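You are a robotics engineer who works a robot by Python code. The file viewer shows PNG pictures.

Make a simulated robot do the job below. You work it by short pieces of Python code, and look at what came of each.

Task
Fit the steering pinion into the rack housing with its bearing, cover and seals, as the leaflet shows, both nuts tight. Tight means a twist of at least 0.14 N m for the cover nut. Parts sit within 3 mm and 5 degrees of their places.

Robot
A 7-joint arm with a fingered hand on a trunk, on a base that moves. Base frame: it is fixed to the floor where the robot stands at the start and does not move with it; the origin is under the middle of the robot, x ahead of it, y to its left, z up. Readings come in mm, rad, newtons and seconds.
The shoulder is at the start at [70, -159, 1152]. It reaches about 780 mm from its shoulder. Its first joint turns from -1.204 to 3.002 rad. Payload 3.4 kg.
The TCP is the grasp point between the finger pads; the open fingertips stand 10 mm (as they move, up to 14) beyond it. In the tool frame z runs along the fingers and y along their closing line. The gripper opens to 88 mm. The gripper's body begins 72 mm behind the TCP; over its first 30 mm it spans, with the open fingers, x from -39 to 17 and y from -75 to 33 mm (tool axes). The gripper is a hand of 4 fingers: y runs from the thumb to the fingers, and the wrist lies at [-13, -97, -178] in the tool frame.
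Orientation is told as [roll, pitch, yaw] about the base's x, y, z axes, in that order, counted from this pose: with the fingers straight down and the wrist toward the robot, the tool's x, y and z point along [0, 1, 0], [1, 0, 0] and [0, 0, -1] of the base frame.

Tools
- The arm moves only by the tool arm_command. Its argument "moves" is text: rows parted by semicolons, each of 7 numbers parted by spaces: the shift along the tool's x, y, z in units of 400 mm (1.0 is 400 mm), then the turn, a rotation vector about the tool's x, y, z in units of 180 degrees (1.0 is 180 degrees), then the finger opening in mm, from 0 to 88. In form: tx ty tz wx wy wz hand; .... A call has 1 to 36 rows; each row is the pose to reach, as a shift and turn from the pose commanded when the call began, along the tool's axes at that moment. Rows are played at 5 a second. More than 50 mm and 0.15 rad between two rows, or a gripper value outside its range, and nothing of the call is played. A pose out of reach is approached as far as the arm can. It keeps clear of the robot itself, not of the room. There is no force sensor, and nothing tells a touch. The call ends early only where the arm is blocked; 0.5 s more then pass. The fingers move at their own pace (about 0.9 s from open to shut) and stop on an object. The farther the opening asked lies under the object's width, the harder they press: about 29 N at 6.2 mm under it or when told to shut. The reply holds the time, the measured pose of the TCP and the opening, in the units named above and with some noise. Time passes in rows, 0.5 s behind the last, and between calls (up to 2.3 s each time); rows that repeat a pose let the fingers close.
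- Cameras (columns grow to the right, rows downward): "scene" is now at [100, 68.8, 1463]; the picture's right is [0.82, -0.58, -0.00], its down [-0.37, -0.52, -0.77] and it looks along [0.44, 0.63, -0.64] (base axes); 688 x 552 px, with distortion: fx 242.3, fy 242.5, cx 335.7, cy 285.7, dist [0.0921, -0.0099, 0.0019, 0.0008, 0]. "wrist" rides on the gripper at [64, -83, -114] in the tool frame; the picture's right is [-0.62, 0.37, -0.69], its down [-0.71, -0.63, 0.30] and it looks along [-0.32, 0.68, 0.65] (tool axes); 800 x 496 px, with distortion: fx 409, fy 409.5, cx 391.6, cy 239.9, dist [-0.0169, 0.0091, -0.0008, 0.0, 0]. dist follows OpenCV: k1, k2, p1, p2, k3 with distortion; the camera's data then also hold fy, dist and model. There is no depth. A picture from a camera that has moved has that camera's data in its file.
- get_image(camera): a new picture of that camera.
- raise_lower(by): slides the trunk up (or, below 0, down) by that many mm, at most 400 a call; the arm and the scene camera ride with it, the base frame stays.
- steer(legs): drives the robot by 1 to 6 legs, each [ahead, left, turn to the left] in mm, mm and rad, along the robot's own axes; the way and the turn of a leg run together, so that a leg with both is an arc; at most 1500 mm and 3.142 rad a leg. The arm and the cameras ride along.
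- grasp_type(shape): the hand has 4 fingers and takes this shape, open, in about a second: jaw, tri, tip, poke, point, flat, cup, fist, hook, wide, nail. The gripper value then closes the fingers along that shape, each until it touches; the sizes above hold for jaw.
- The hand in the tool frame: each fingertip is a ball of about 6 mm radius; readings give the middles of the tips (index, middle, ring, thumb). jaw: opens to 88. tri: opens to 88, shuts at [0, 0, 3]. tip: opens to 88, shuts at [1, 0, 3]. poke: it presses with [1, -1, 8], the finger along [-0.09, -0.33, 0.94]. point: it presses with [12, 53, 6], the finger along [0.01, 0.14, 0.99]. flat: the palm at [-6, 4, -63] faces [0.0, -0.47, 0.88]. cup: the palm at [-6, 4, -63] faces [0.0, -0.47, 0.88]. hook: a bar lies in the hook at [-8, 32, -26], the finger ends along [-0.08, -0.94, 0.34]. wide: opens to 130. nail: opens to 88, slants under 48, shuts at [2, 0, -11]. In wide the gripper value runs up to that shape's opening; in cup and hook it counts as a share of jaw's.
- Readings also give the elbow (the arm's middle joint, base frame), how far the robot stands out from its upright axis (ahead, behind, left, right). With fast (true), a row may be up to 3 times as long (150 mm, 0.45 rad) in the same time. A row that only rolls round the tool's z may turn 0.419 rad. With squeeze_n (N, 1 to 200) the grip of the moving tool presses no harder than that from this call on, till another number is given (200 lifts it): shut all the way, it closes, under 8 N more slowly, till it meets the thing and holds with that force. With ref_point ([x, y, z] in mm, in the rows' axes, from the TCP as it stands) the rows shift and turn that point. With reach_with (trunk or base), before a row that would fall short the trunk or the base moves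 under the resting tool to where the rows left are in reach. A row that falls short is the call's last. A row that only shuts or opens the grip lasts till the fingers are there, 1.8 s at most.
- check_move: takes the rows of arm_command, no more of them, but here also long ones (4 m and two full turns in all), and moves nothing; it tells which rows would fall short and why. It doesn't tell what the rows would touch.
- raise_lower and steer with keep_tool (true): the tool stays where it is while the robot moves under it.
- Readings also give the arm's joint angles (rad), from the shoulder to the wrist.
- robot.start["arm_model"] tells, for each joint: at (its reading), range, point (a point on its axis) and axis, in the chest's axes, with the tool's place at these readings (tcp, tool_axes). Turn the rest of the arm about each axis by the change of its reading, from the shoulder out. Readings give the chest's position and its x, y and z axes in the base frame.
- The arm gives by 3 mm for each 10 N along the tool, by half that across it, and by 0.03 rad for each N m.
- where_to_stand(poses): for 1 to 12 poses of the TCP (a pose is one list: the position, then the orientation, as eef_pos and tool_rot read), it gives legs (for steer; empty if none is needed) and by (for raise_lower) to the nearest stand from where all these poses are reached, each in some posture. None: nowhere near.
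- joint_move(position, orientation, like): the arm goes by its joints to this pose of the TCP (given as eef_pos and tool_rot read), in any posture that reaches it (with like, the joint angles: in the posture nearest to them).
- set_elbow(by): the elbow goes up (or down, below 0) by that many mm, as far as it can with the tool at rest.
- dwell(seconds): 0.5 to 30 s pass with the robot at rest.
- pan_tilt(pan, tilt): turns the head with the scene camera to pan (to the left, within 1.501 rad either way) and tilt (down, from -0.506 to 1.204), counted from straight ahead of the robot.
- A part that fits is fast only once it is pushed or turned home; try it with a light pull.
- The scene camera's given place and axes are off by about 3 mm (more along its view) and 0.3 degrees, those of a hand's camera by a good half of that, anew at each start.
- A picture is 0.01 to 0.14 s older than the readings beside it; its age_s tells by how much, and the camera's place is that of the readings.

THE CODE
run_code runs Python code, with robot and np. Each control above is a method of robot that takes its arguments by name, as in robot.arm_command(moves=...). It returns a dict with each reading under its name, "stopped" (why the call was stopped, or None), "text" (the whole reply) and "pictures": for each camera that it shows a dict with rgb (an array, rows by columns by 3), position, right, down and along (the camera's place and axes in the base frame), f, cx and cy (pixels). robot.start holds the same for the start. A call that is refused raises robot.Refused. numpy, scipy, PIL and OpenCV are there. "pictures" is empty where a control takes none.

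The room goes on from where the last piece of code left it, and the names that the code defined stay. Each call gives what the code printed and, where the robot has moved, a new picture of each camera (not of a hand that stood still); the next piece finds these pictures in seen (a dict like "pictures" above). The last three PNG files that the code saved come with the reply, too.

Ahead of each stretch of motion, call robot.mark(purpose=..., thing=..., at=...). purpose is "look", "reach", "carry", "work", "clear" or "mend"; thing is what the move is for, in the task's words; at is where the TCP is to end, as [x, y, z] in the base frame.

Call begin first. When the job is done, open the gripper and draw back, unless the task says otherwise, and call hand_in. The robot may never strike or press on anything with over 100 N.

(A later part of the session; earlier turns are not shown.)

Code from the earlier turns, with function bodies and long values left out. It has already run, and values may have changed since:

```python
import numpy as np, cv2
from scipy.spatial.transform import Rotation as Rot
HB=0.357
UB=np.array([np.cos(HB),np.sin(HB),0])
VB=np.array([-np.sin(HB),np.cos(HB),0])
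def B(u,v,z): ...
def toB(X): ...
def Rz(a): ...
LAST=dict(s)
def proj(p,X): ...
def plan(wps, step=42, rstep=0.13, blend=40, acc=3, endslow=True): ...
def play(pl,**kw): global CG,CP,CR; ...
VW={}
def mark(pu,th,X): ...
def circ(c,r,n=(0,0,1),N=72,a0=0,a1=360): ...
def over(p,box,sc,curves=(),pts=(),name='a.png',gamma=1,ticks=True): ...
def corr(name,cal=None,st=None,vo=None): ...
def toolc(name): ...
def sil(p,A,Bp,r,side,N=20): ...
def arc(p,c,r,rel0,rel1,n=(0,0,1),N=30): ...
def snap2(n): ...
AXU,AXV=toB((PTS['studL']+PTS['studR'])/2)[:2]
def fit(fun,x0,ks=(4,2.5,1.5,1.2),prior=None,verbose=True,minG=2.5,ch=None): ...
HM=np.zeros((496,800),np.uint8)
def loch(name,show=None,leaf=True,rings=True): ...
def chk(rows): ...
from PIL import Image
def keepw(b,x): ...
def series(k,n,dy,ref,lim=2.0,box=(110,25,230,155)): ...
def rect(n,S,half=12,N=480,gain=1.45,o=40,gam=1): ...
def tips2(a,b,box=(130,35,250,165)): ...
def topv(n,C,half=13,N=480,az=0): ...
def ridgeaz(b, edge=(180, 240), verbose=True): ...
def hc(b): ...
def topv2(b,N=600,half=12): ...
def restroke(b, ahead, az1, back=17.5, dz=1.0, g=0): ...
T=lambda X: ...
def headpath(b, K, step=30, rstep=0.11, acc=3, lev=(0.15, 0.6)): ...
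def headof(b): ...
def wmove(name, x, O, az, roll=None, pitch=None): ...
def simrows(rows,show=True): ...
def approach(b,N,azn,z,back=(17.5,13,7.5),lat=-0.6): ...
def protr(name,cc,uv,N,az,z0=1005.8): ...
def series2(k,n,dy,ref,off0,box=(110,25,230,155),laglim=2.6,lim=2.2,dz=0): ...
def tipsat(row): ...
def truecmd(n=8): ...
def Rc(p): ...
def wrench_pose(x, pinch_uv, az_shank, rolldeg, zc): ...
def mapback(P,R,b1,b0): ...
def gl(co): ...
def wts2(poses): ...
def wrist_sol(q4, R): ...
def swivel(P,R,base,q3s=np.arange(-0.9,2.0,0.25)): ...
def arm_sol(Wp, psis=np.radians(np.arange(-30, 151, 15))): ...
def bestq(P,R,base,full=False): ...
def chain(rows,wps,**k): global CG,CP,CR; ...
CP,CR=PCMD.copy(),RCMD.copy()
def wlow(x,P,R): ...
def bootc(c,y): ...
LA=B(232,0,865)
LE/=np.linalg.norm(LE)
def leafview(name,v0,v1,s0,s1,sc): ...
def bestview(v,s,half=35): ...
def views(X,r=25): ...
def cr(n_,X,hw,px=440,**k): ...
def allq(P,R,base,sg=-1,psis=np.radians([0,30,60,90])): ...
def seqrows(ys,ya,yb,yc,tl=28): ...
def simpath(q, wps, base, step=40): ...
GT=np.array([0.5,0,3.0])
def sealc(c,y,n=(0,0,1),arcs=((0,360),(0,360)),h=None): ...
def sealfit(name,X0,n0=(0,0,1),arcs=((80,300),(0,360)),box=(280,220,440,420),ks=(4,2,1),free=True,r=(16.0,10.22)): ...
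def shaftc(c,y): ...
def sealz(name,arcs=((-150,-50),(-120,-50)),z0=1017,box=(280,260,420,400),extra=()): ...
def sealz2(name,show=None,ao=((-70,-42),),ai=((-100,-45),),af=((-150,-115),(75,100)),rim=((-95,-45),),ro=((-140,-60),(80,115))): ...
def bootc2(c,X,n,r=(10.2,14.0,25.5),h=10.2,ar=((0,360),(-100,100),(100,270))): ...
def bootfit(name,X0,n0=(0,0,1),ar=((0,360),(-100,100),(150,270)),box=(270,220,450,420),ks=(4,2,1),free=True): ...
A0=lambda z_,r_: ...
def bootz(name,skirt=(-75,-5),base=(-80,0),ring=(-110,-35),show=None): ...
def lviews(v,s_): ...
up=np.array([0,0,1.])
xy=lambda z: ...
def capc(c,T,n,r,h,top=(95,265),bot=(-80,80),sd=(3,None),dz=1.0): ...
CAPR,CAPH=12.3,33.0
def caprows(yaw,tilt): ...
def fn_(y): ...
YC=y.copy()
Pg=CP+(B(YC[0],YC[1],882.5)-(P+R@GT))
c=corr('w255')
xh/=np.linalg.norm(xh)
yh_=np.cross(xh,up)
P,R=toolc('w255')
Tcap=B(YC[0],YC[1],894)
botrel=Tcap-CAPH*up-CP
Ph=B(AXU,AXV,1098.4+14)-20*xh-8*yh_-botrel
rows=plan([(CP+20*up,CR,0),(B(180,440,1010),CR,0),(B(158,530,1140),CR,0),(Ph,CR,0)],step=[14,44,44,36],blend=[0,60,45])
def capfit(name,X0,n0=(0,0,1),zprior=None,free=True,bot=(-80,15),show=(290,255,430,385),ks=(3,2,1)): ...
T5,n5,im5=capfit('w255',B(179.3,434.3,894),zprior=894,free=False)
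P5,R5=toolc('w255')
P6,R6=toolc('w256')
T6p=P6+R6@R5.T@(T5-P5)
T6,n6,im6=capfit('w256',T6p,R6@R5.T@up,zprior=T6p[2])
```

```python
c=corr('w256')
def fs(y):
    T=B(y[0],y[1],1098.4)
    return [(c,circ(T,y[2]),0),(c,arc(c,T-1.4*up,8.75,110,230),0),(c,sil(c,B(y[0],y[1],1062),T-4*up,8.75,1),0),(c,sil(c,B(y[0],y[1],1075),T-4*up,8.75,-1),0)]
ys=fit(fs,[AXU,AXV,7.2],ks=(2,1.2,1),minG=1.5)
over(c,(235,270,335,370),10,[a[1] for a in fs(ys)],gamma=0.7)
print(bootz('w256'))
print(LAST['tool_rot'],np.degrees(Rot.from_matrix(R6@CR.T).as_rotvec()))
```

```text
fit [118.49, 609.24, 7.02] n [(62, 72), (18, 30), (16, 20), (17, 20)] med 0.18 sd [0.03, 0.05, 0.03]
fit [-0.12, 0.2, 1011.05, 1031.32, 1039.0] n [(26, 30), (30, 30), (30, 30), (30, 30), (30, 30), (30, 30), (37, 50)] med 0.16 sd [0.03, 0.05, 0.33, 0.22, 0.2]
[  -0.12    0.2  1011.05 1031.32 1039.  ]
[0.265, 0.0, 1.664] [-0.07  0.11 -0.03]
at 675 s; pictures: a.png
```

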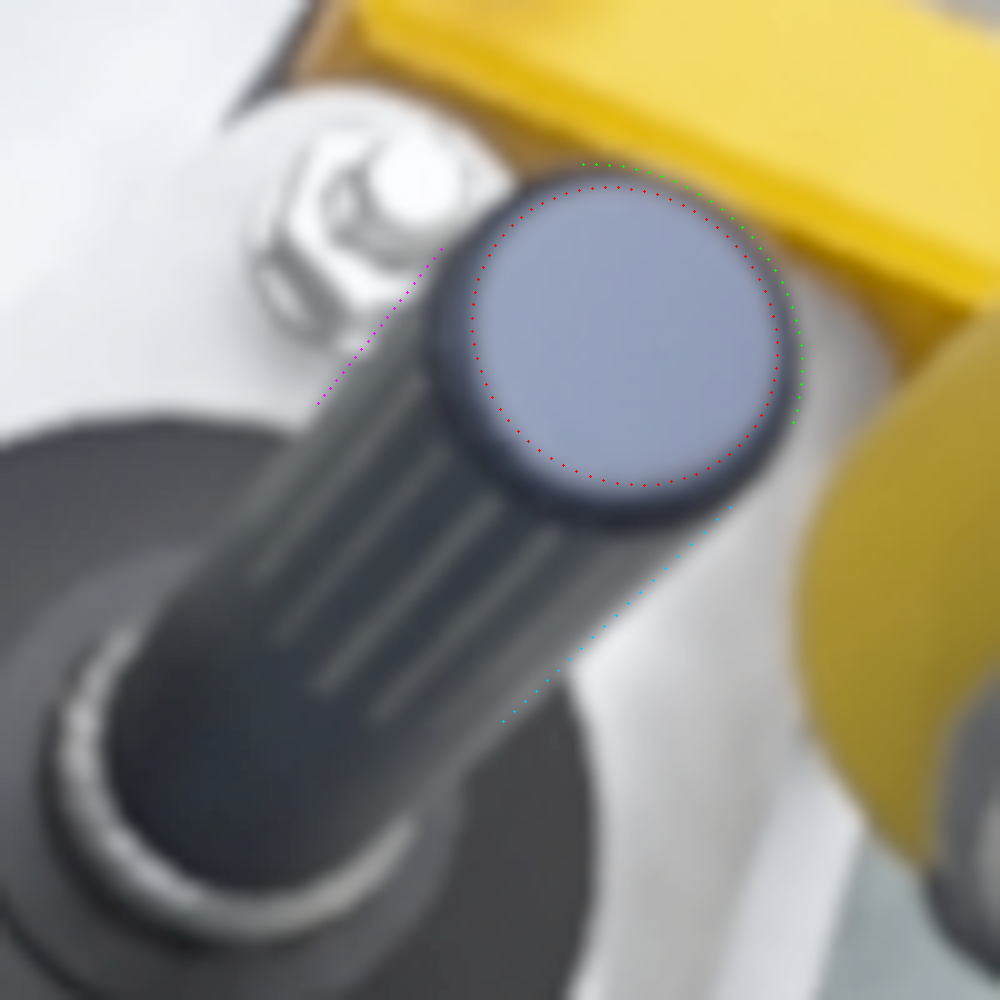

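```python
CBT=np.array([-6.1,0.1,23.2])
Xb=P6+R6@CBT
print(toB(Xb))
tg=lambda z:CP+(B(118.55,609.1,z)-Xb)
Pa=tg(1106);Pb=tg(1098.4-6)
mark('carry','cap',Pb)
rows=plan([(Pa,CR,0),(Pb,CR,0)],step=[10,3.5],blend=3,acc=2)
for p,_,g in rows: print(toB(p).round(1),end=' ')
play(rows)
print(LAST['fingertips'])
w,s=snap2('257')
loch('w257',leaf=False)
P7,R7=toolc('w257');print('pred bottom',toB(P7+R7@CBT))
T7p=P7+R7@R6.T@(T6-P6)
T7,n7,im7=capfit('w257',T7p,up,zprior=T7p[2],show=(260,255,430,425))
Image.fromarray(im7).save('a.png')
```

```text
[ 136.97  596.23 1113.09]
[ 134.2  598.7 1134.9] [ 127.4  603.5 1132.3] [ 120.6  608.2 1129.6] [ 119.2  609.2 1126.2] [ 119.2  609.2 1123.2] [ 119.2  609.2 1120.1] [ 119.2  609.2 1117.1] [ 119.2  609.2 1115.6] t 676.7 tcp [ 120.55  608.22 1115.9 ] meas-cmd [ 1.38 -0.97  0.33] rot [0.0019, 0.0014, -0.002] w 22.1 q [1.702, 0.763, 1.883, 2.145, -1.435, -1.182, 0.681] chest z 1157.9
[[0.2, 15.9, 3.5], [-7.1, -1.6, -49.5], [-20.6, -3.7, -55.1], [-0.2, -16.2, 2.5]]
loch w257 shift [ 0.6  -0.23 -1.65] pts 138 tool [ 119.06  608.62 1117.12] off [-0.11 -0.56  1.55]
pred bottom [ 118.93  608.8  1093.13]
fit [119.78, 609.83, 1125.83, 2.69, 2.07] n [(30, 30), (28, 30), (14, 20), (9, 30)] med 0.16 sd [0.24, 0.38, 0.38, 0.37, 0.55]
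top [ 119.78  609.83 1125.83] in tool [ 1.91  1.36 -8.51] bottom in tool [-5.55 -0.24 23.6 ] tilt [2.7 2.1]
at 677 s; pictures: scene, wrist, a.png
```

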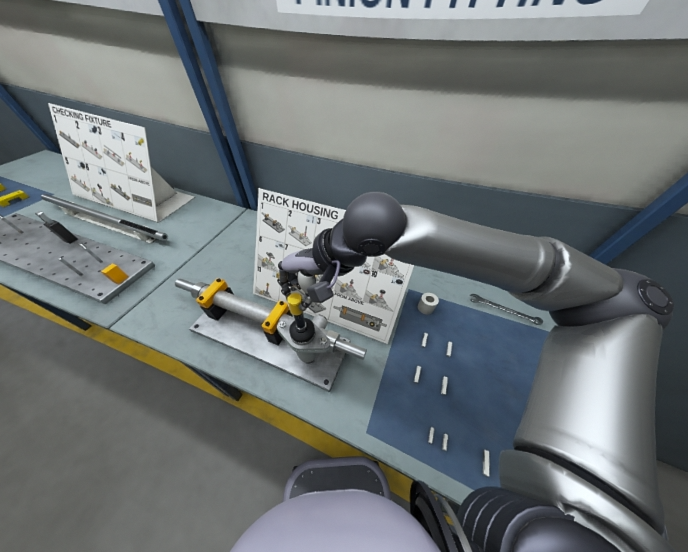

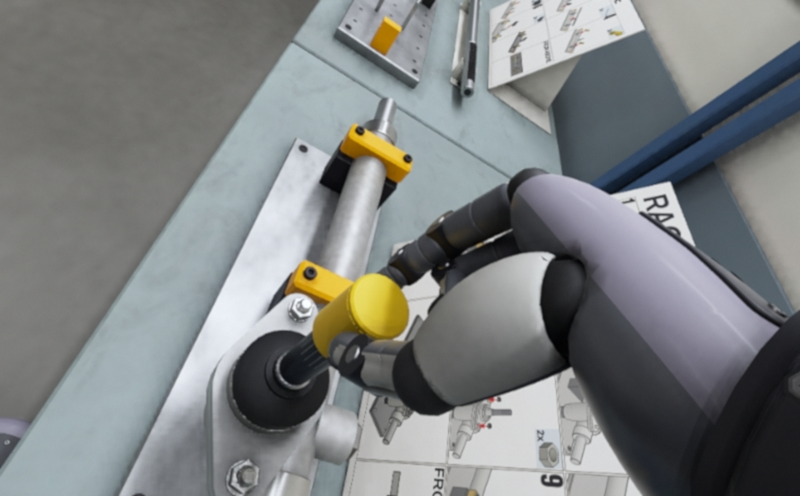

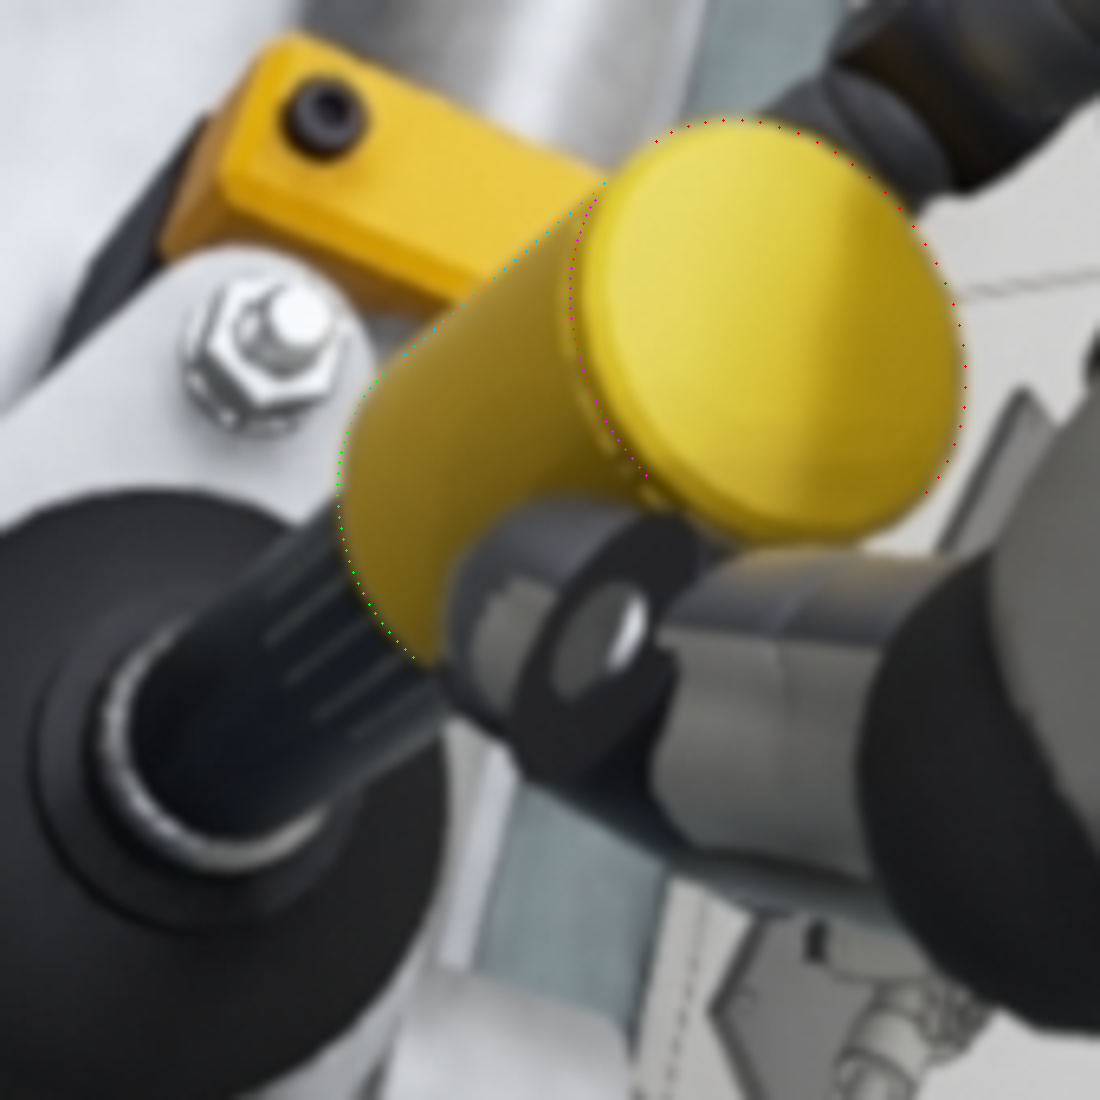

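```python
Pc=CP-0.5*UB+0.1*VB-26.5*up
mark('work','cap',Pc)
rows=plan([(Pc,CR,0)],step=6,acc=2)
for p,_,g in rows: print(toB(p).round(1),end=' ')
play(rows,squeeze_n=15)
print(LAST['fingertips'])
w,s=snap2('258')
loch('w258',leaf=False)
P8,R8=toolc('w258');print('pred bottom',toB(P8+R8@CBT))
def capz(name,z0,show=(260,255,430,425),bot=(-80,15)):
    c=corr(name)
    def fn_(y):
        T=B(*y[:3]);n=up
        return [(c,arc(c,T-n*0.8,CAPR,95,270,n=n),0),(c,arc(c,T-n*CAPH,CAPR,*bot,n=n),0),(c,sil(c,T-n*5,T-n*(CAPH-2),CAPR,1),0)]
    y=fit(fn_,[118.65,608.95,z0],ks=(5,3,2,1),prior=lambda y:(y[:2]-[118.65,608.95])*10,minG=1.0)
    if show: over(c,show,min(1300/(show[2]-show[0]),1100/(show[3]-show[1])),[a[1] for a in fn_(y)],gamma=0.8)
    return y
capz('w258',(P8+R8@R7.T@(T7-P7))[2])
```

```text
[ 119.1  609.2 1112.9] [ 119.   609.2 1107.6] [ 118.9  609.2 1102.3] [ 118.8  609.3 1097. ] [ 118.7  609.3 1091.7] [ 118.7  609.3 1089.1] t 678.1 tcp [ 120.73  608.69 1092.6 ] meas-cmd [ 2.05 -0.6   3.53] rot [0.0037, 0.0036, -0.002] w 20.9 q [1.653, 0.778, 1.859, 2.18, -1.496, -1.147, 0.691] chest z 1156.2
[[3.1, 14.6, 3.1], [-7.1, -1.6, -49.5], [-20.9, -2.8, -54.9], [-1.8, -15.1, 1.7]]
loch w258 shift [ 0.49 -0.24 -1.41] pts 141 tool [ 118.82  608.26 1093.71] off [ 0.14 -1.02  4.64]
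pred bottom [ 118.64  608.48 1069.72]
fit [118.0, 608.23, 1104.23] n [(27, 30), (30, 30), (18, 20)] med 0.14 sd [0.07, 0.11, 0.19]
at 678 s; pictures: scene, wrist, a.png
```

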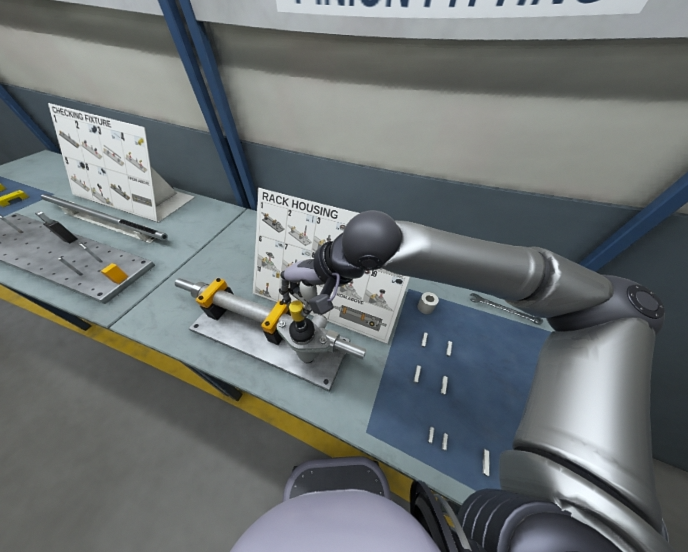

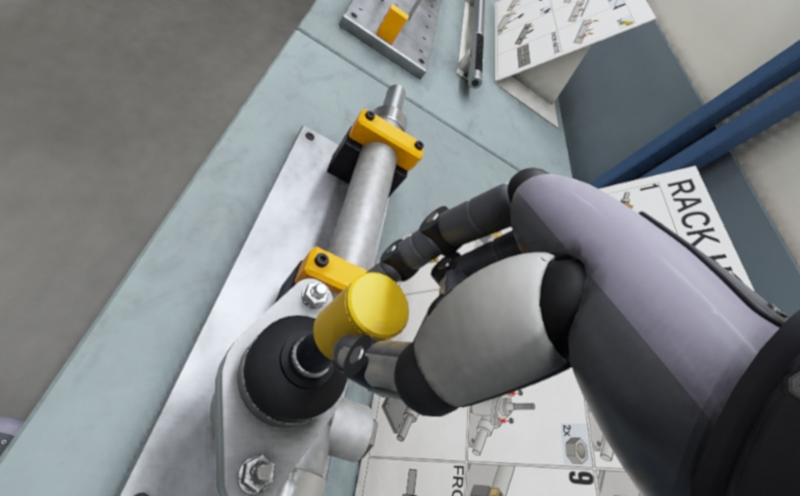

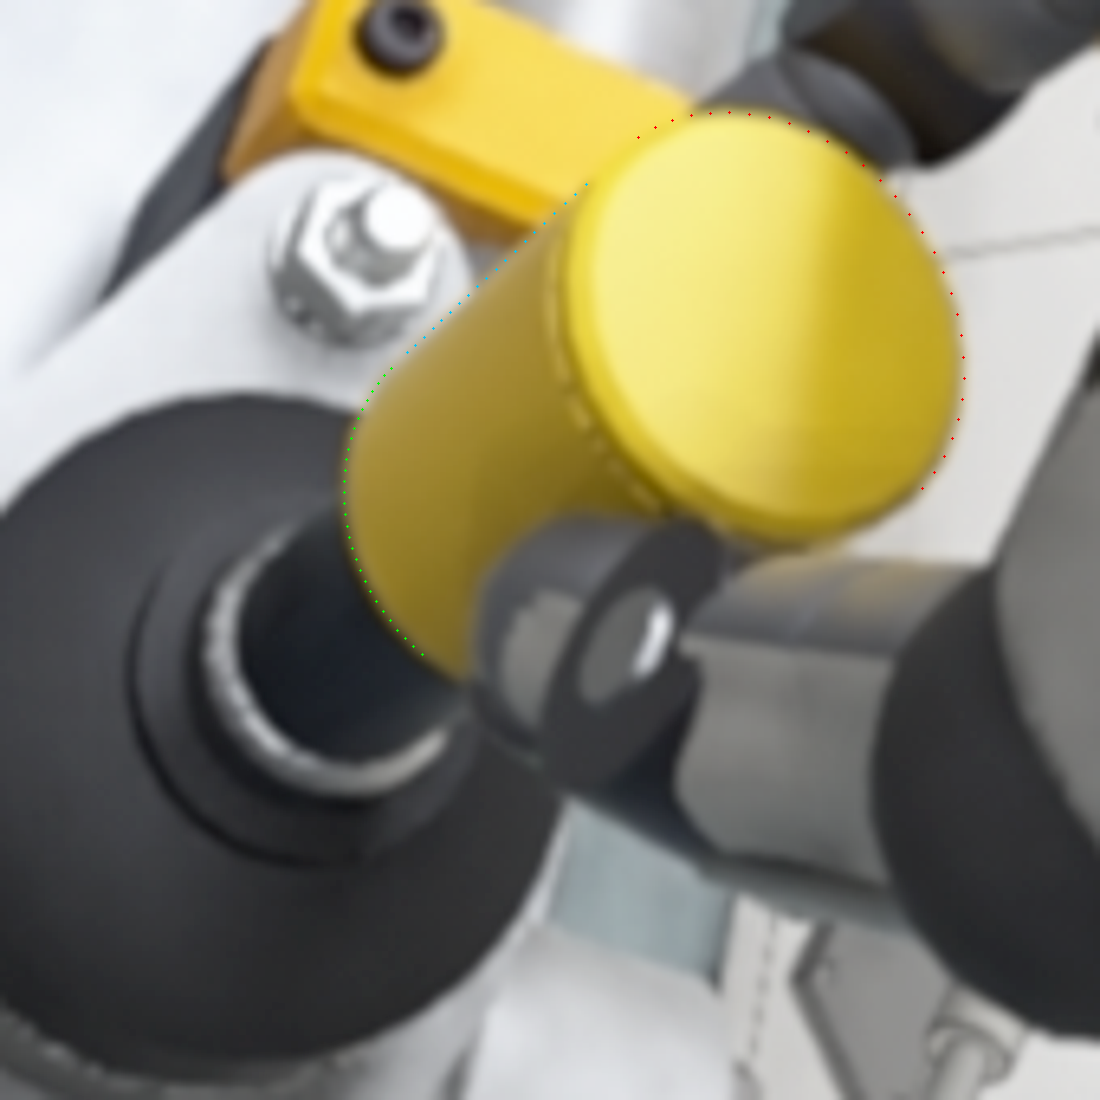

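```python
mark('work','cap',CP-2.5*up)
play([(CP-1.25*up,CR,0),(CP-2.5*up,CR,0)])
print(LAST['fingertips'])
w,s=snap2('259')
loch('w259',leaf=False)
capz('w259',1103)
def capz2(name,z0,uv=(118.6,608.9)):
    c=corr(name)
    def fn_(y):
        T=B(uv[0]+y[1]*0.87,uv[1]-y[1]*0.5,y[0]);n=up
        return [(c,arc(c,T-n*0.8,CAPR,95,270,n=n),0),(c,arc(c,T-n*CAPH,CAPR,-80,15,n=n),0),(c,sil(c,T-n*5,T-n*(CAPH-2),CAPR,1),0)]
    return fit(fn_,[z0,0],ks=(4,2,1),minG=1.0)
for n in ('w258','w259'): capz2(n,1103)
```

```text
t 678.7 tcp [ 119.96  609.51 1091.4 ] meas-cmd [1.29 0.22 4.83] rot [0.0039, 0.0016, -0.002] w 20.9 q [1.651, 0.778, 1.857, 2.182, -1.499, -1.145, 0.691] chest z 1156.2
[[3.1, 14.6, 3.1], [-7.1, -1.6, -49.5], [-20.9, -2.8, -54.9], [-1.1, -15.9, 2.5]]
loch w259 shift [ 0.13  0.1  -1.57] pts 141 tool [ 118.77  608.33 1092.79] off [ 0.1  -0.95  6.23]
fit [117.47, 608.49, 1103.88] n [(26, 30), (29, 30), (16, 20)] med 0.23 sd [0.08, 0.12, 0.19]
fit [1103.2, -0.24] n [(24, 30), (20, 30), (18, 20)] med 0.37 sd [0.08, 0.06]
fit [1102.82, -0.9] n [(23, 30), (16, 30), (15, 20)] med 0.33 sd [0.08, 0.05]
at 679 s; pictures: scene, wrist, a.png
```

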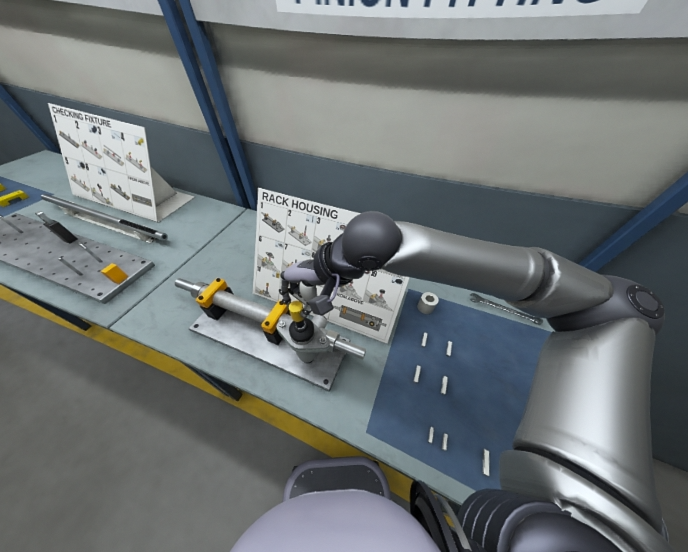

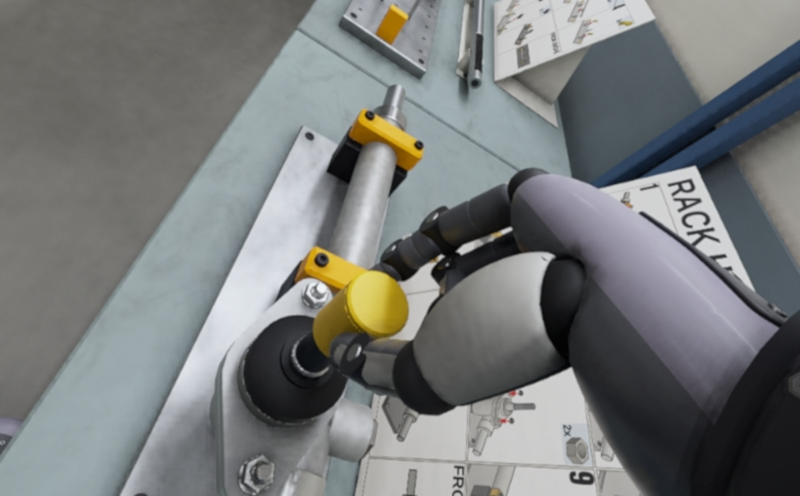

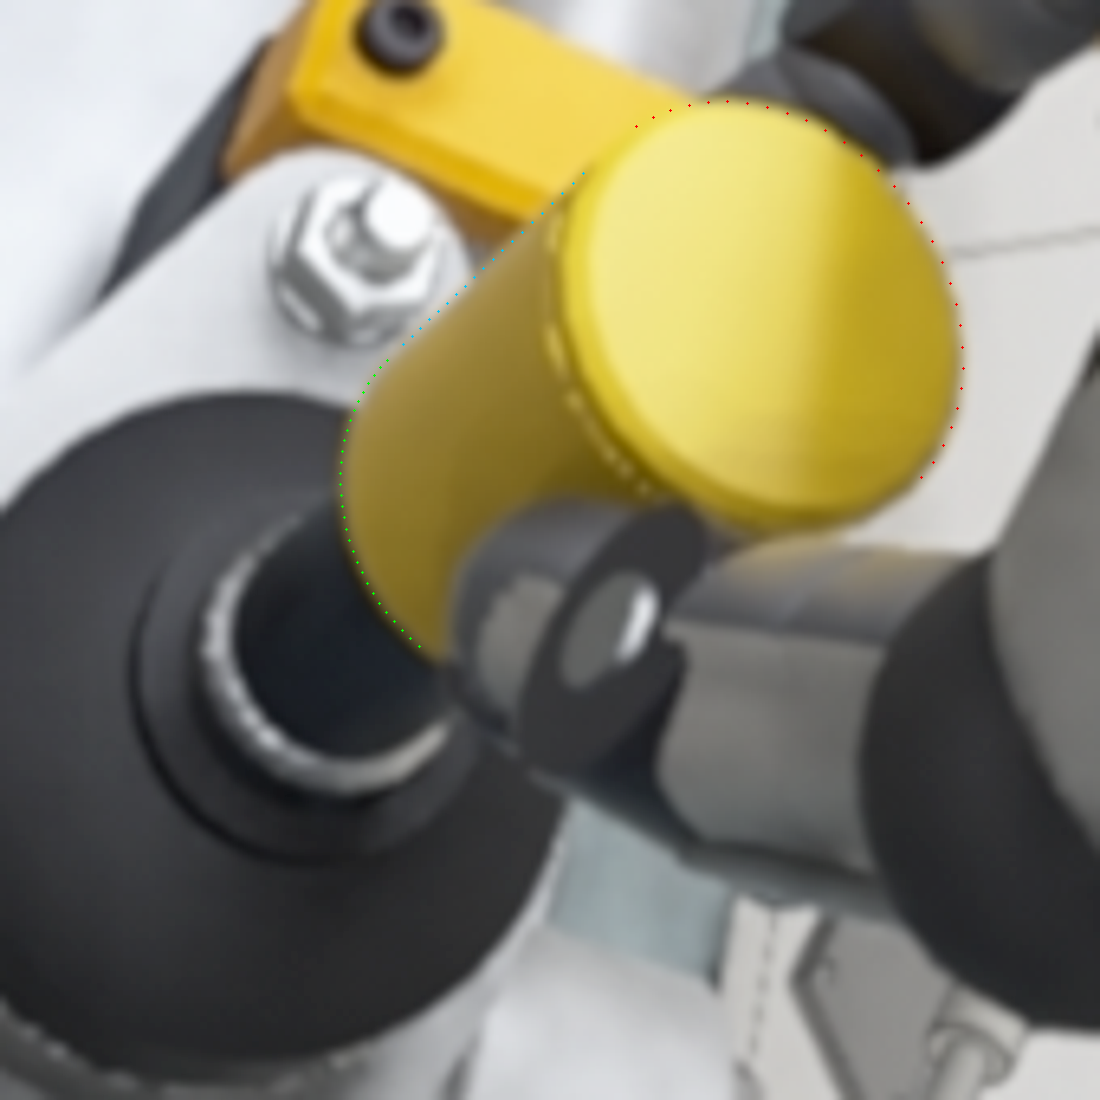

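```python
mark('work','cap',CP+7.5*up)
play([(CP+2.5*up,CR,0),(CP+5*up,CR,0),(CP+7.5*up,CR,0)],squeeze_n=8)
print(LAST['fingertips'])
w,s=snap2('260')
loch('w260',leaf=False)
capz('w260',1103)
capz2('w260',1103)
```

```text
t 679.9 tcp [ 119.53  609.77 1092.5 ] meas-cmd [ 0.86  0.49 -1.57] rot [-0.0001, 0.0012, -0.002] w 19.7 q [1.66, 0.778, 1.857, 2.18, -1.489, -1.148, 0.689] chest z 1155.9
[[0.2, 16.3, 3.0], [-7.1, -1.6, -49.5], [-20.5, -2.3, -56.9], [1.9, -15.7, 2.5]]
loch w260 shift [ 0.3  -0.17 -1.21] pts 141 tool [ 118.86  608.52 1094.57] off [ 0.19 -0.77  0.51]
fit [117.45, 608.4, 1103.93] n [(24, 30), (24, 30), (14, 20)] med 0.14 sd [0.08, 0.12, 0.2]
fit [1102.74, -0.82] n [(22, 30), (15, 30), (14, 20)] med 0.37 sd [0.07, 0.08]
at 680 s; pictures: scene, wrist, a.png
```

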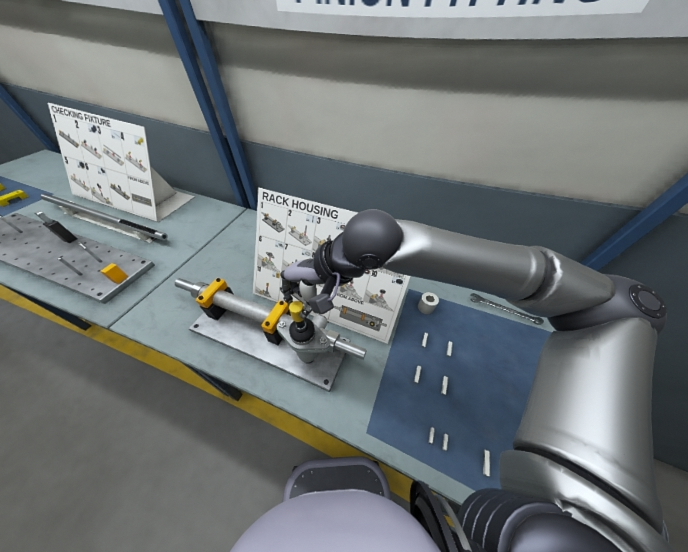

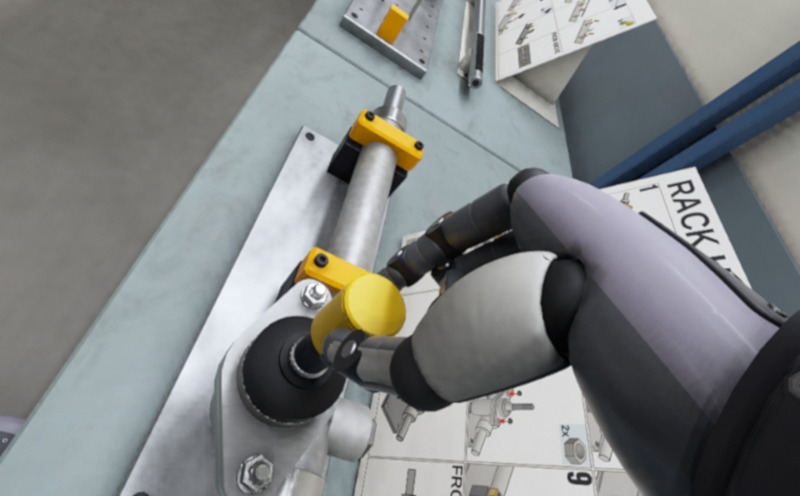

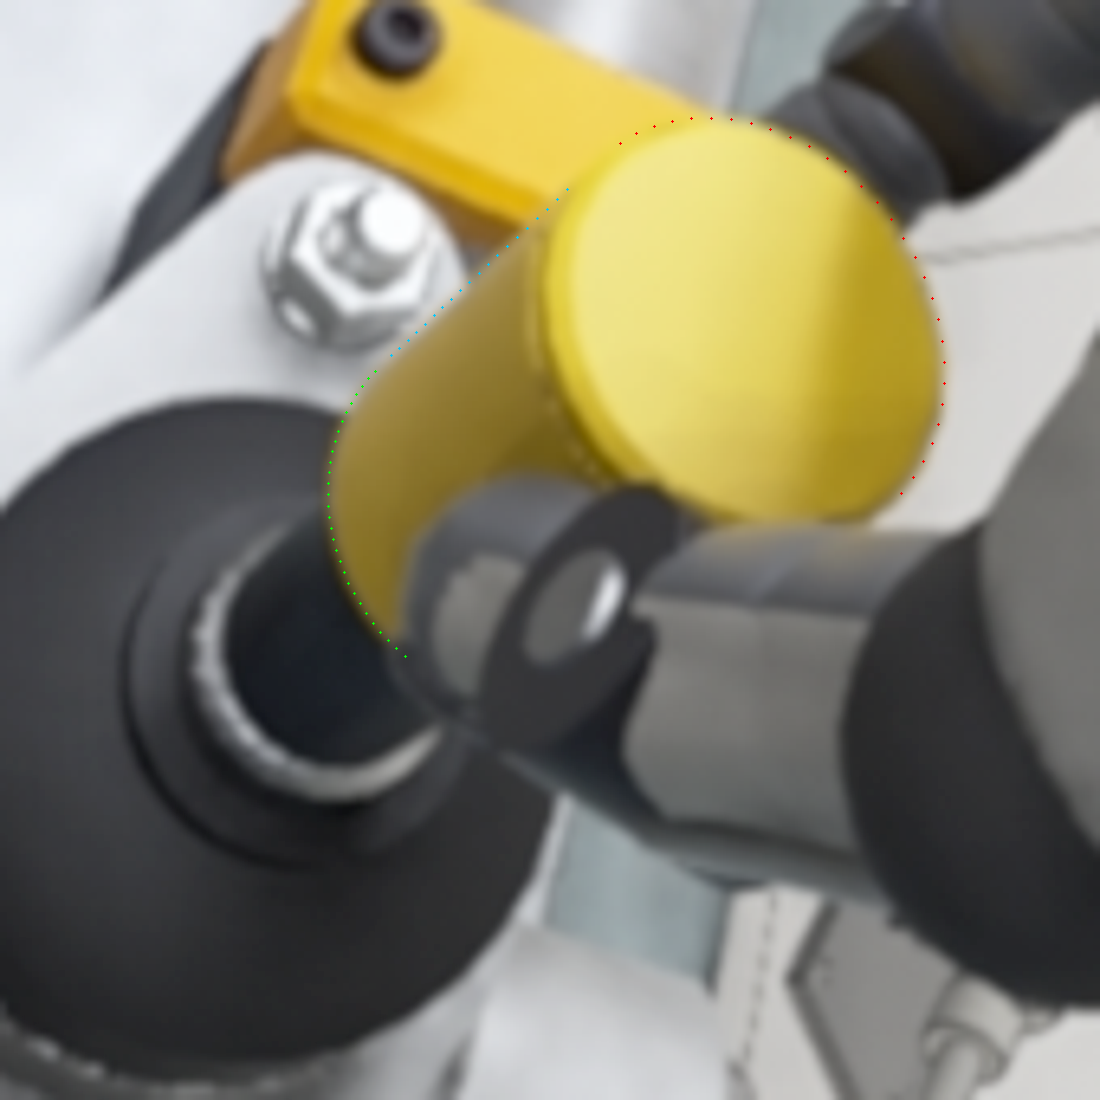

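```python
mark('work','cap',CP+2*up)
play([(CP+2*up,CR,0)])
print(LAST['fingertips'])
w,s=snap2('261')
loch('w261',leaf=False)
capz('w261',1103)
capz2('w261',1103)
```

```text
t 680.4 tcp [ 120.21  610.16 1093.4 ] meas-cmd [ 1.53  0.88 -2.67] rot [-0.0001, 0.0012, -0.002] w 19.7 q [1.663, 0.777, 1.857, 2.178, -1.487, -1.15, 0.691] chest z 1155.9
[[0.2, 16.3, 3.0], [-7.1, -1.6, -49.5], [-20.5, -2.3, -56.9], [2.3, -17.2, 3.0]]
loch w261 shift [ 0.89  0.21 -2.02] pts 141 tool [ 118.72  608.78 1095.26] off [ 0.04 -0.51 -0.8 ]
fit [117.61, 608.45, 1103.82] n [(23, 30), (27, 30), (15, 20)] med 0.23 sd [0.08, 0.13, 0.22]
fit [1102.82, -0.6] n [(23, 30), (17, 30), (13, 20)] med 0.35 sd [0.08, 0.06]
at 680 s; pictures: scene, wrist, a.png
```

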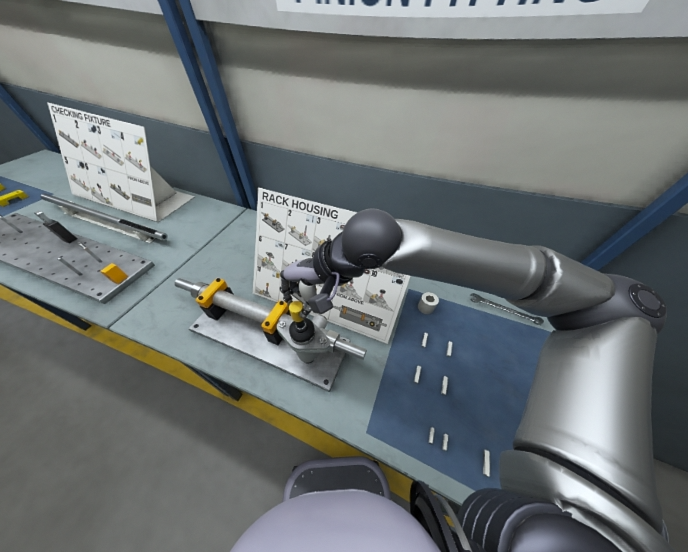

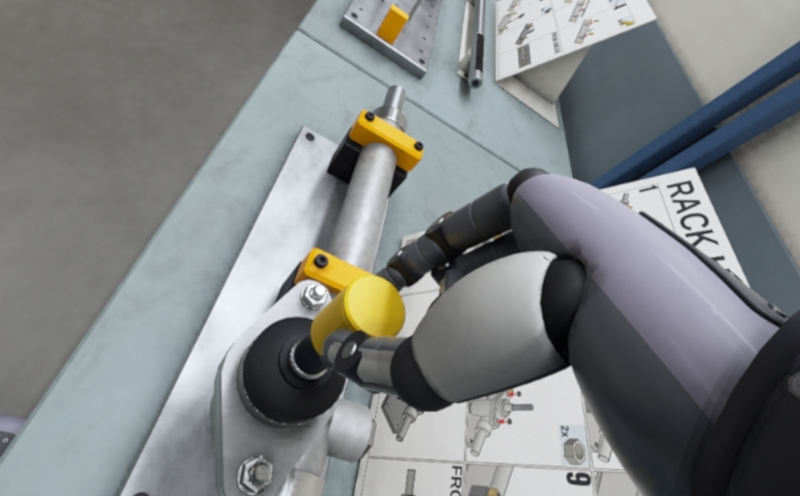

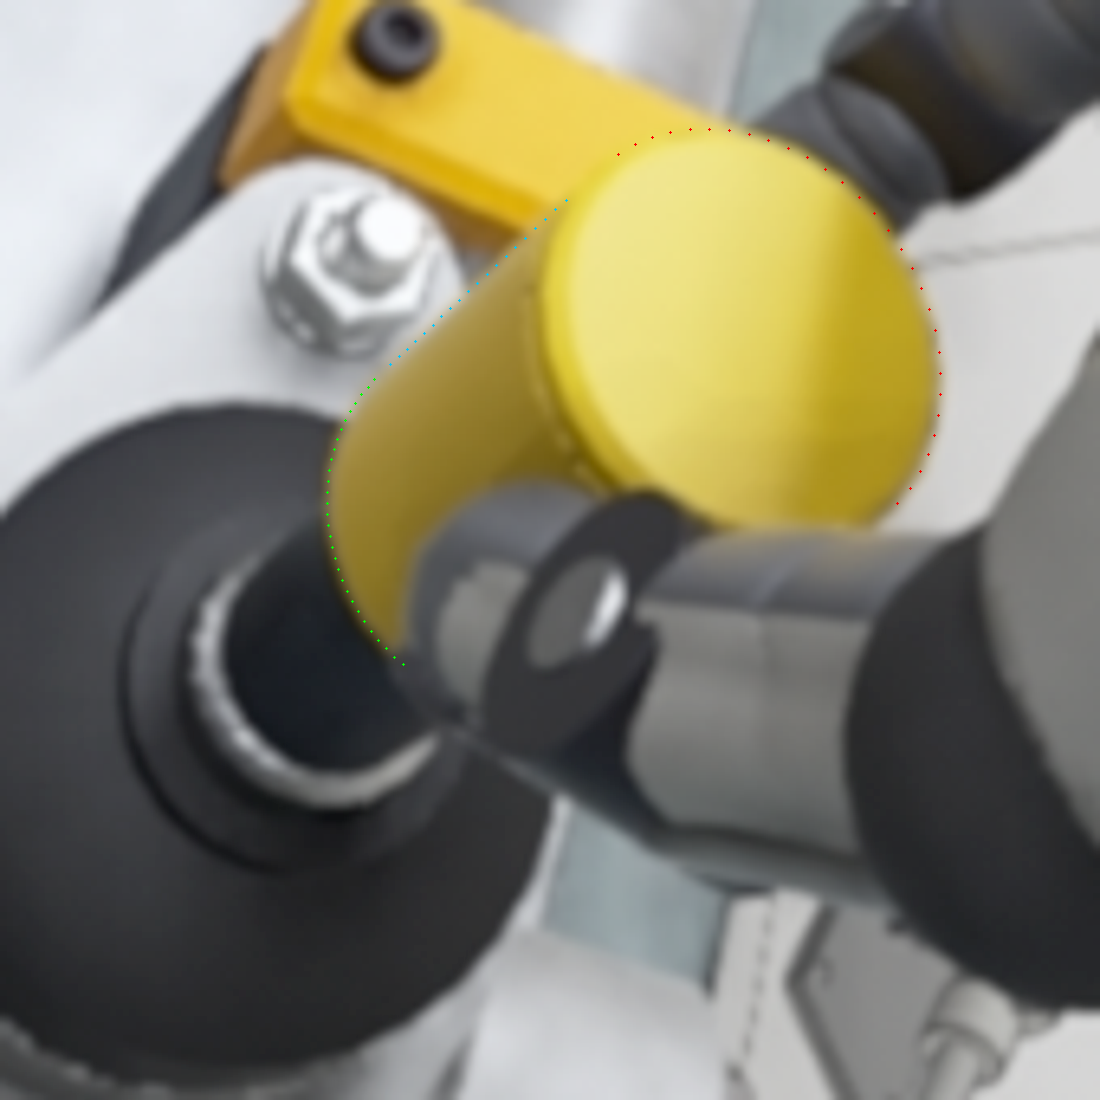

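```python
def lv2(v,s_,rad=25):
    X=LA+v*VB+s_*LE;out=[];nrm=np.cross(VB,LE)
    for n_ in VW:
        if n_[0]!='w': continue
        c=corr(n_);dv=X-c['position']
        if dv@c['along']<30: continue
        Q=np.array([X+a*VB+b*LE for a in(-rad,0,rad) for b in (-rad,0,rad)]);uv=proj(c,Q)
        if uv.min()<2 or uv[:,0].max()>797 or uv[:,1].max()>493 or HM[uv[:,1].astype(int),uv[:,0].astype(int)].any(): continue
        out.append((round(float(np.linalg.norm(uv[5]-uv[3])/(2*rad)),2),round(float(np.linalg.norm(uv[7]-uv[1])/(2*rad)),2),n_))
    return sorted(out,reverse=True)
L=lv2(661,70,20);print(L[:40])
names=[l[2] for l in L[:24]]
ims=[leafview(n,685,640,40,98,5) for n in names]
Image.fromarray(np.vstack([np.hstack(ims[i:i+6]) for i in range(0,24,6)])).save('a.png')
```

```text
[(2.03, 1.44, 'w215'), (1.95, 2.06, 'w175'), (1.95, 2.03, 'w186'), (1.86, 1.4, 'w216'), (1.84, 1.95, 'w176'), (1.81, 1.9, 'w192'), (1.81, 1.9, 'w187'), (1.81, 1.39, 'w217'), (1.8, 1.89, 'w191'), (1.77, 1.85, 'w190'), (1.77, 1.39, 'w220'), (1.73, 1.83, 'w177'), (1.73, 1.36, 'w218'), (1.71, 1.79, 'w189'), (1.7, 1.78, 'w188'), (1.69, 1.35, 'w219'), (1.67, 1.76, 'w196'), (1.67, 1.76, 'w195'), (1.67, 1.75, 'w194'), (1.67, 1.74, 'w193'), (1.59, 1.57, 'w128'), (1.58, 0.71, 'w255'), (1.55, 1.87, 'w109'), (1.54, 1.86, 'w110'), (1.54, 1.72, 'w104'), (1.54, 1.57, 'w120'), (1.53, 1.72, 'w26'), (1.5, 1.69, 'w29'), (1.5, 1.69, 'w28'), (1.5, 1.66, 'w94'), (1.49, 1.63, 'w70'), (1.47, 1.67, 'w27'), (1.46, 1.65, 'w39'), (1.46, 1.56, 'w98'), (1.45, 1.6, 'w25'), (1.45, 1.56, 'w101'), (1.45, 1.55, 'w97'), (1.44, 1.58, 'w69'), (1.44, 1.55, 'w100'), (1.4, 1.55, 'w71')]
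at 680 s; pictures: a.png
```

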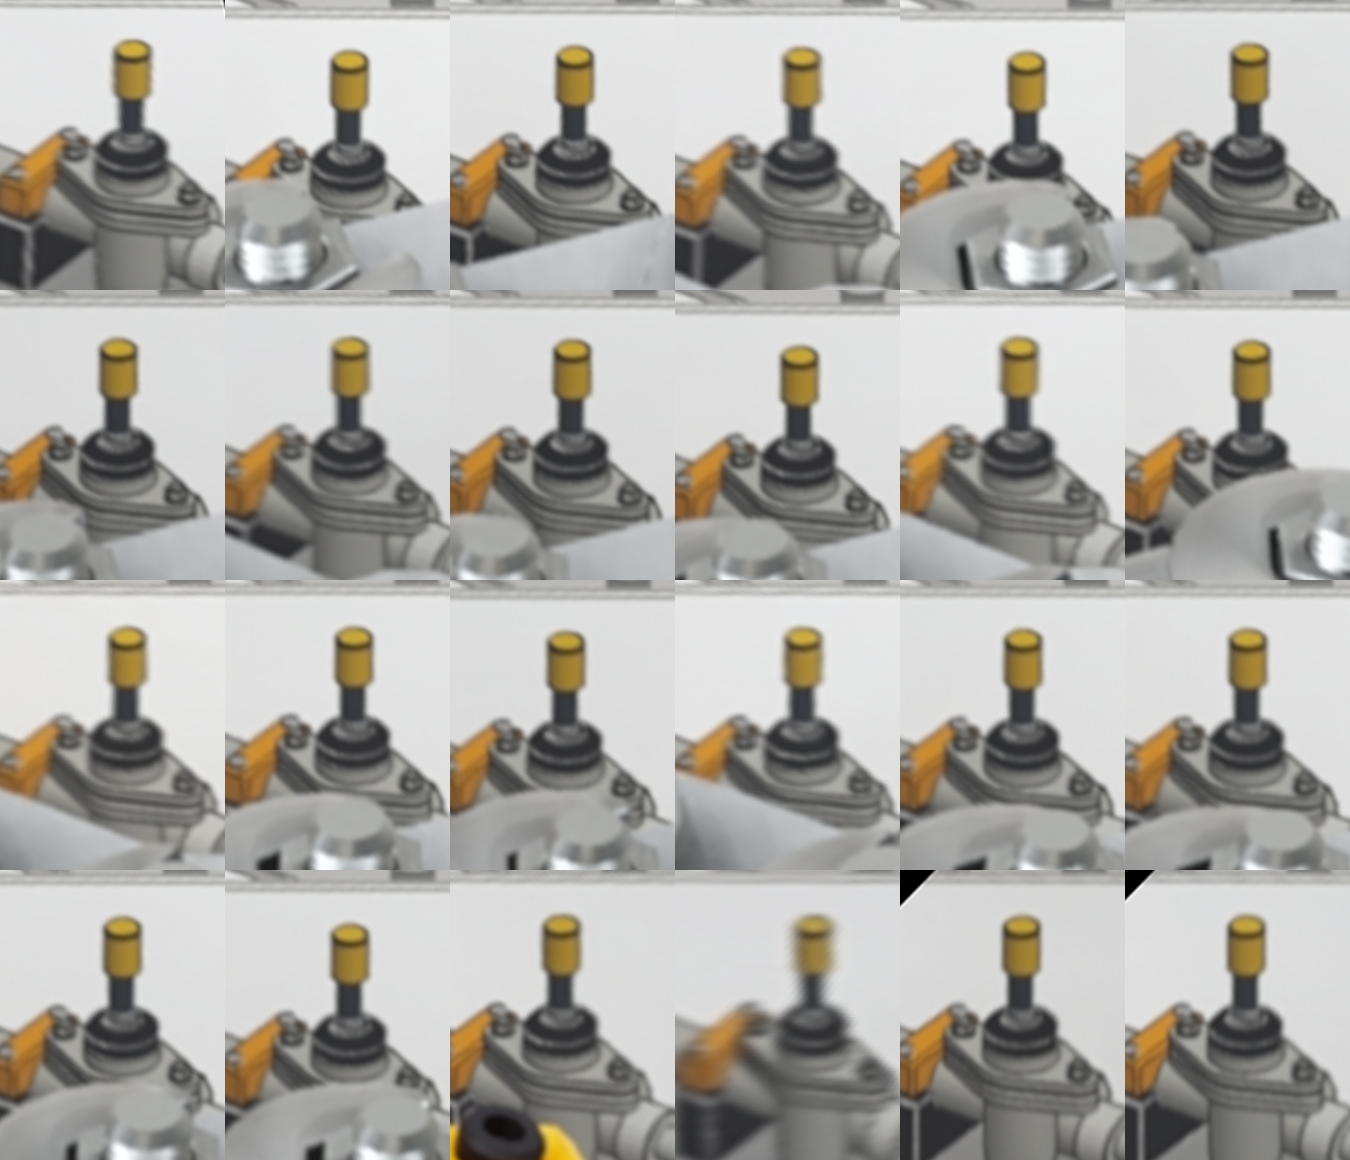

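```python
L=lv2(690,52,42);print(L[:30])
sc=8
cand=['w109','w110','w104','w26','w29','w28','w94','w70','w27','w39','w98','w25']
ims=[leafview(n,770,608,8,98,sc) for n in cand]
Image.fromarray(np.vstack([np.hstack([cv2.resize(i_,None,fx=1/3,fy=1/3,interpolation=cv2.INTER_AREA) for i_ in ims[i:i+3]]) for i in range(0,12,3)])).save('a.png')
```

```text
[(1.72, 1.19, 'w215'), (1.7, 1.75, 'w175'), (1.69, 1.71, 'w186'), (1.63, 1.69, 'w176'), (1.61, 1.65, 'w187'), (1.6, 1.64, 'w192'), (1.6, 1.17, 'w216'), (1.59, 1.63, 'w191'), (1.57, 1.61, 'w190'), (1.57, 1.17, 'w217'), (1.56, 1.62, 'w177'), (1.54, 1.85, 'w26'), (1.54, 1.18, 'w220'), (1.53, 1.58, 'w189'), (1.53, 1.58, 'w188'), (1.51, 1.81, 'w29'), (1.51, 1.81, 'w28'), (1.51, 1.56, 'w196'), (1.51, 1.56, 'w195'), (1.51, 1.56, 'w194'), (1.51, 1.55, 'w193'), (1.51, 1.16, 'w218'), (1.48, 1.79, 'w27'), (1.48, 1.15, 'w219'), (1.46, 1.76, 'w39'), (1.45, 1.69, 'w25'), (1.42, 0.62, 'w255'), (1.41, 1.46, 'w126'), (1.41, 1.46, 'w125'), (1.41, 1.46, 'w123')]
at 680 s; pictures: a.png
```

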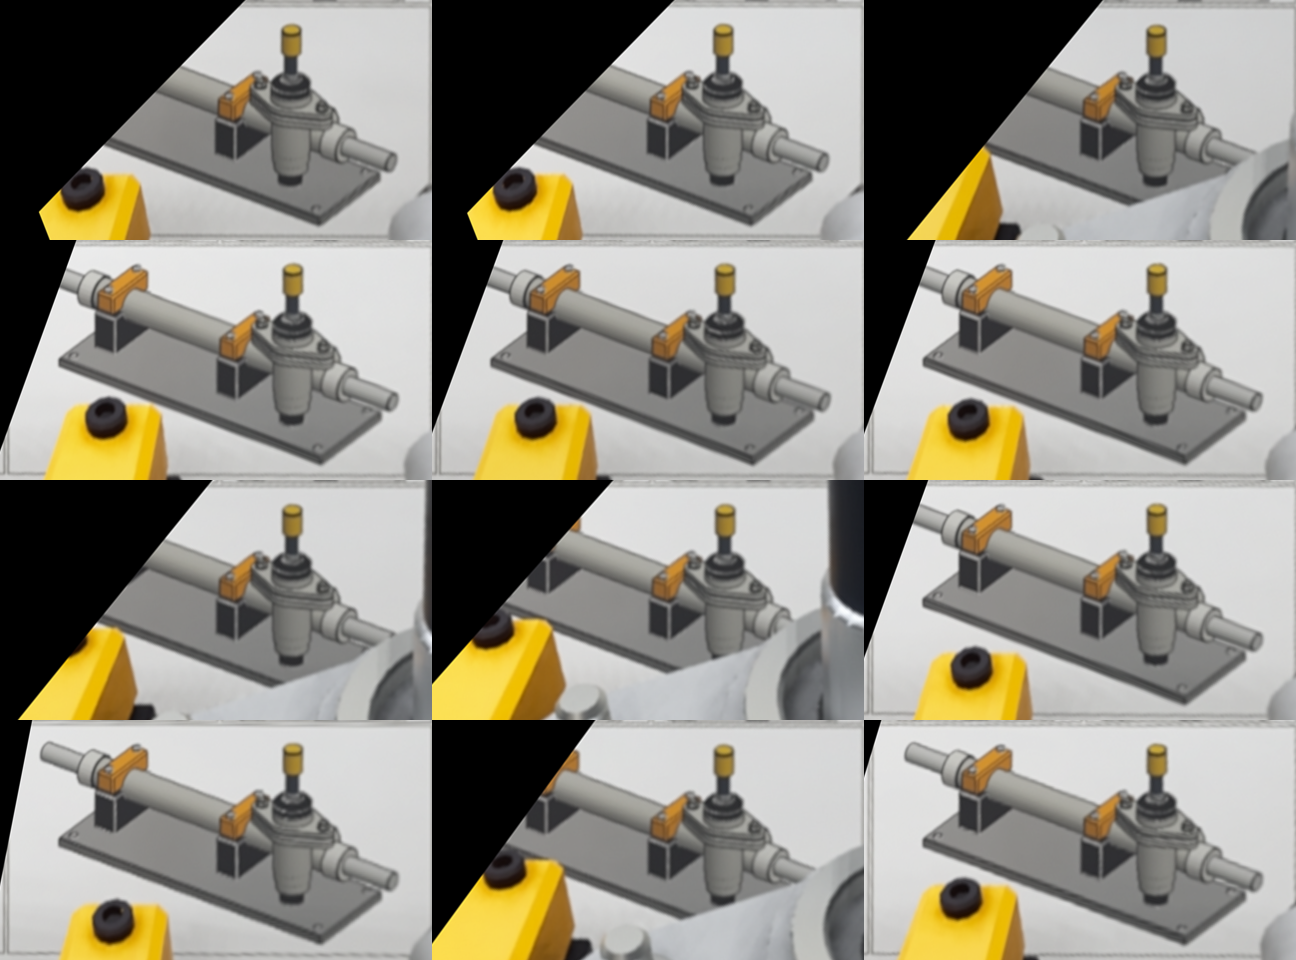

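```python
use=['w26','w29','w28','w27','w39','w25']
ims=[leafview(n,770,608,8,98,sc).astype(np.float32) for n in use]
ref=cv2.cvtColor(ims[0],cv2.COLOR_RGB2GRAY);msk=np.zeros(ref.shape,np.uint8);msk[40:450,260:1220]=1;msk[450:690,560:1200]=1
acc_=[ims[0]]
for i_ in ims[1:]:
    W=np.eye(2,3,dtype=np.float32)
    cc,W=cv2.findTransformECC(ref,cv2.cvtColor(i_,cv2.COLOR_RGB2GRAY),W,cv2.MOTION_AFFINE,(3,100,1e-6),msk,5)
    acc_.append(cv2.warpAffine(i_,W,ref.shape[::-1],flags=cv2.INTER_CUBIC|cv2.WARP_INVERSE_MAP))
LF=np.mean(acc_,0);LF=np.clip(LF+1.0*(LF-cv2.GaussianBlur(LF,(0,0),5)),0,255).astype(np.uint8)
Image.fromarray(LF).save('a.png')
for n,nm in (('w256','b.png'),):
    Image.fromarray(cv2.resize(corr(n)['rgb'][80:496,80:420],None,fx=3,fy=3,interpolation=cv2.INTER_CUBIC)).save(nm)
Image.fromarray(cv2.resize(corr('w254')['rgb'][0:240,160:480],None,fx=4,fy=4,interpolation=cv2.INTER_CUBIC)).save('c.png')
```

```text
at 680 s; pictures: a.png, b.png, c.png
```

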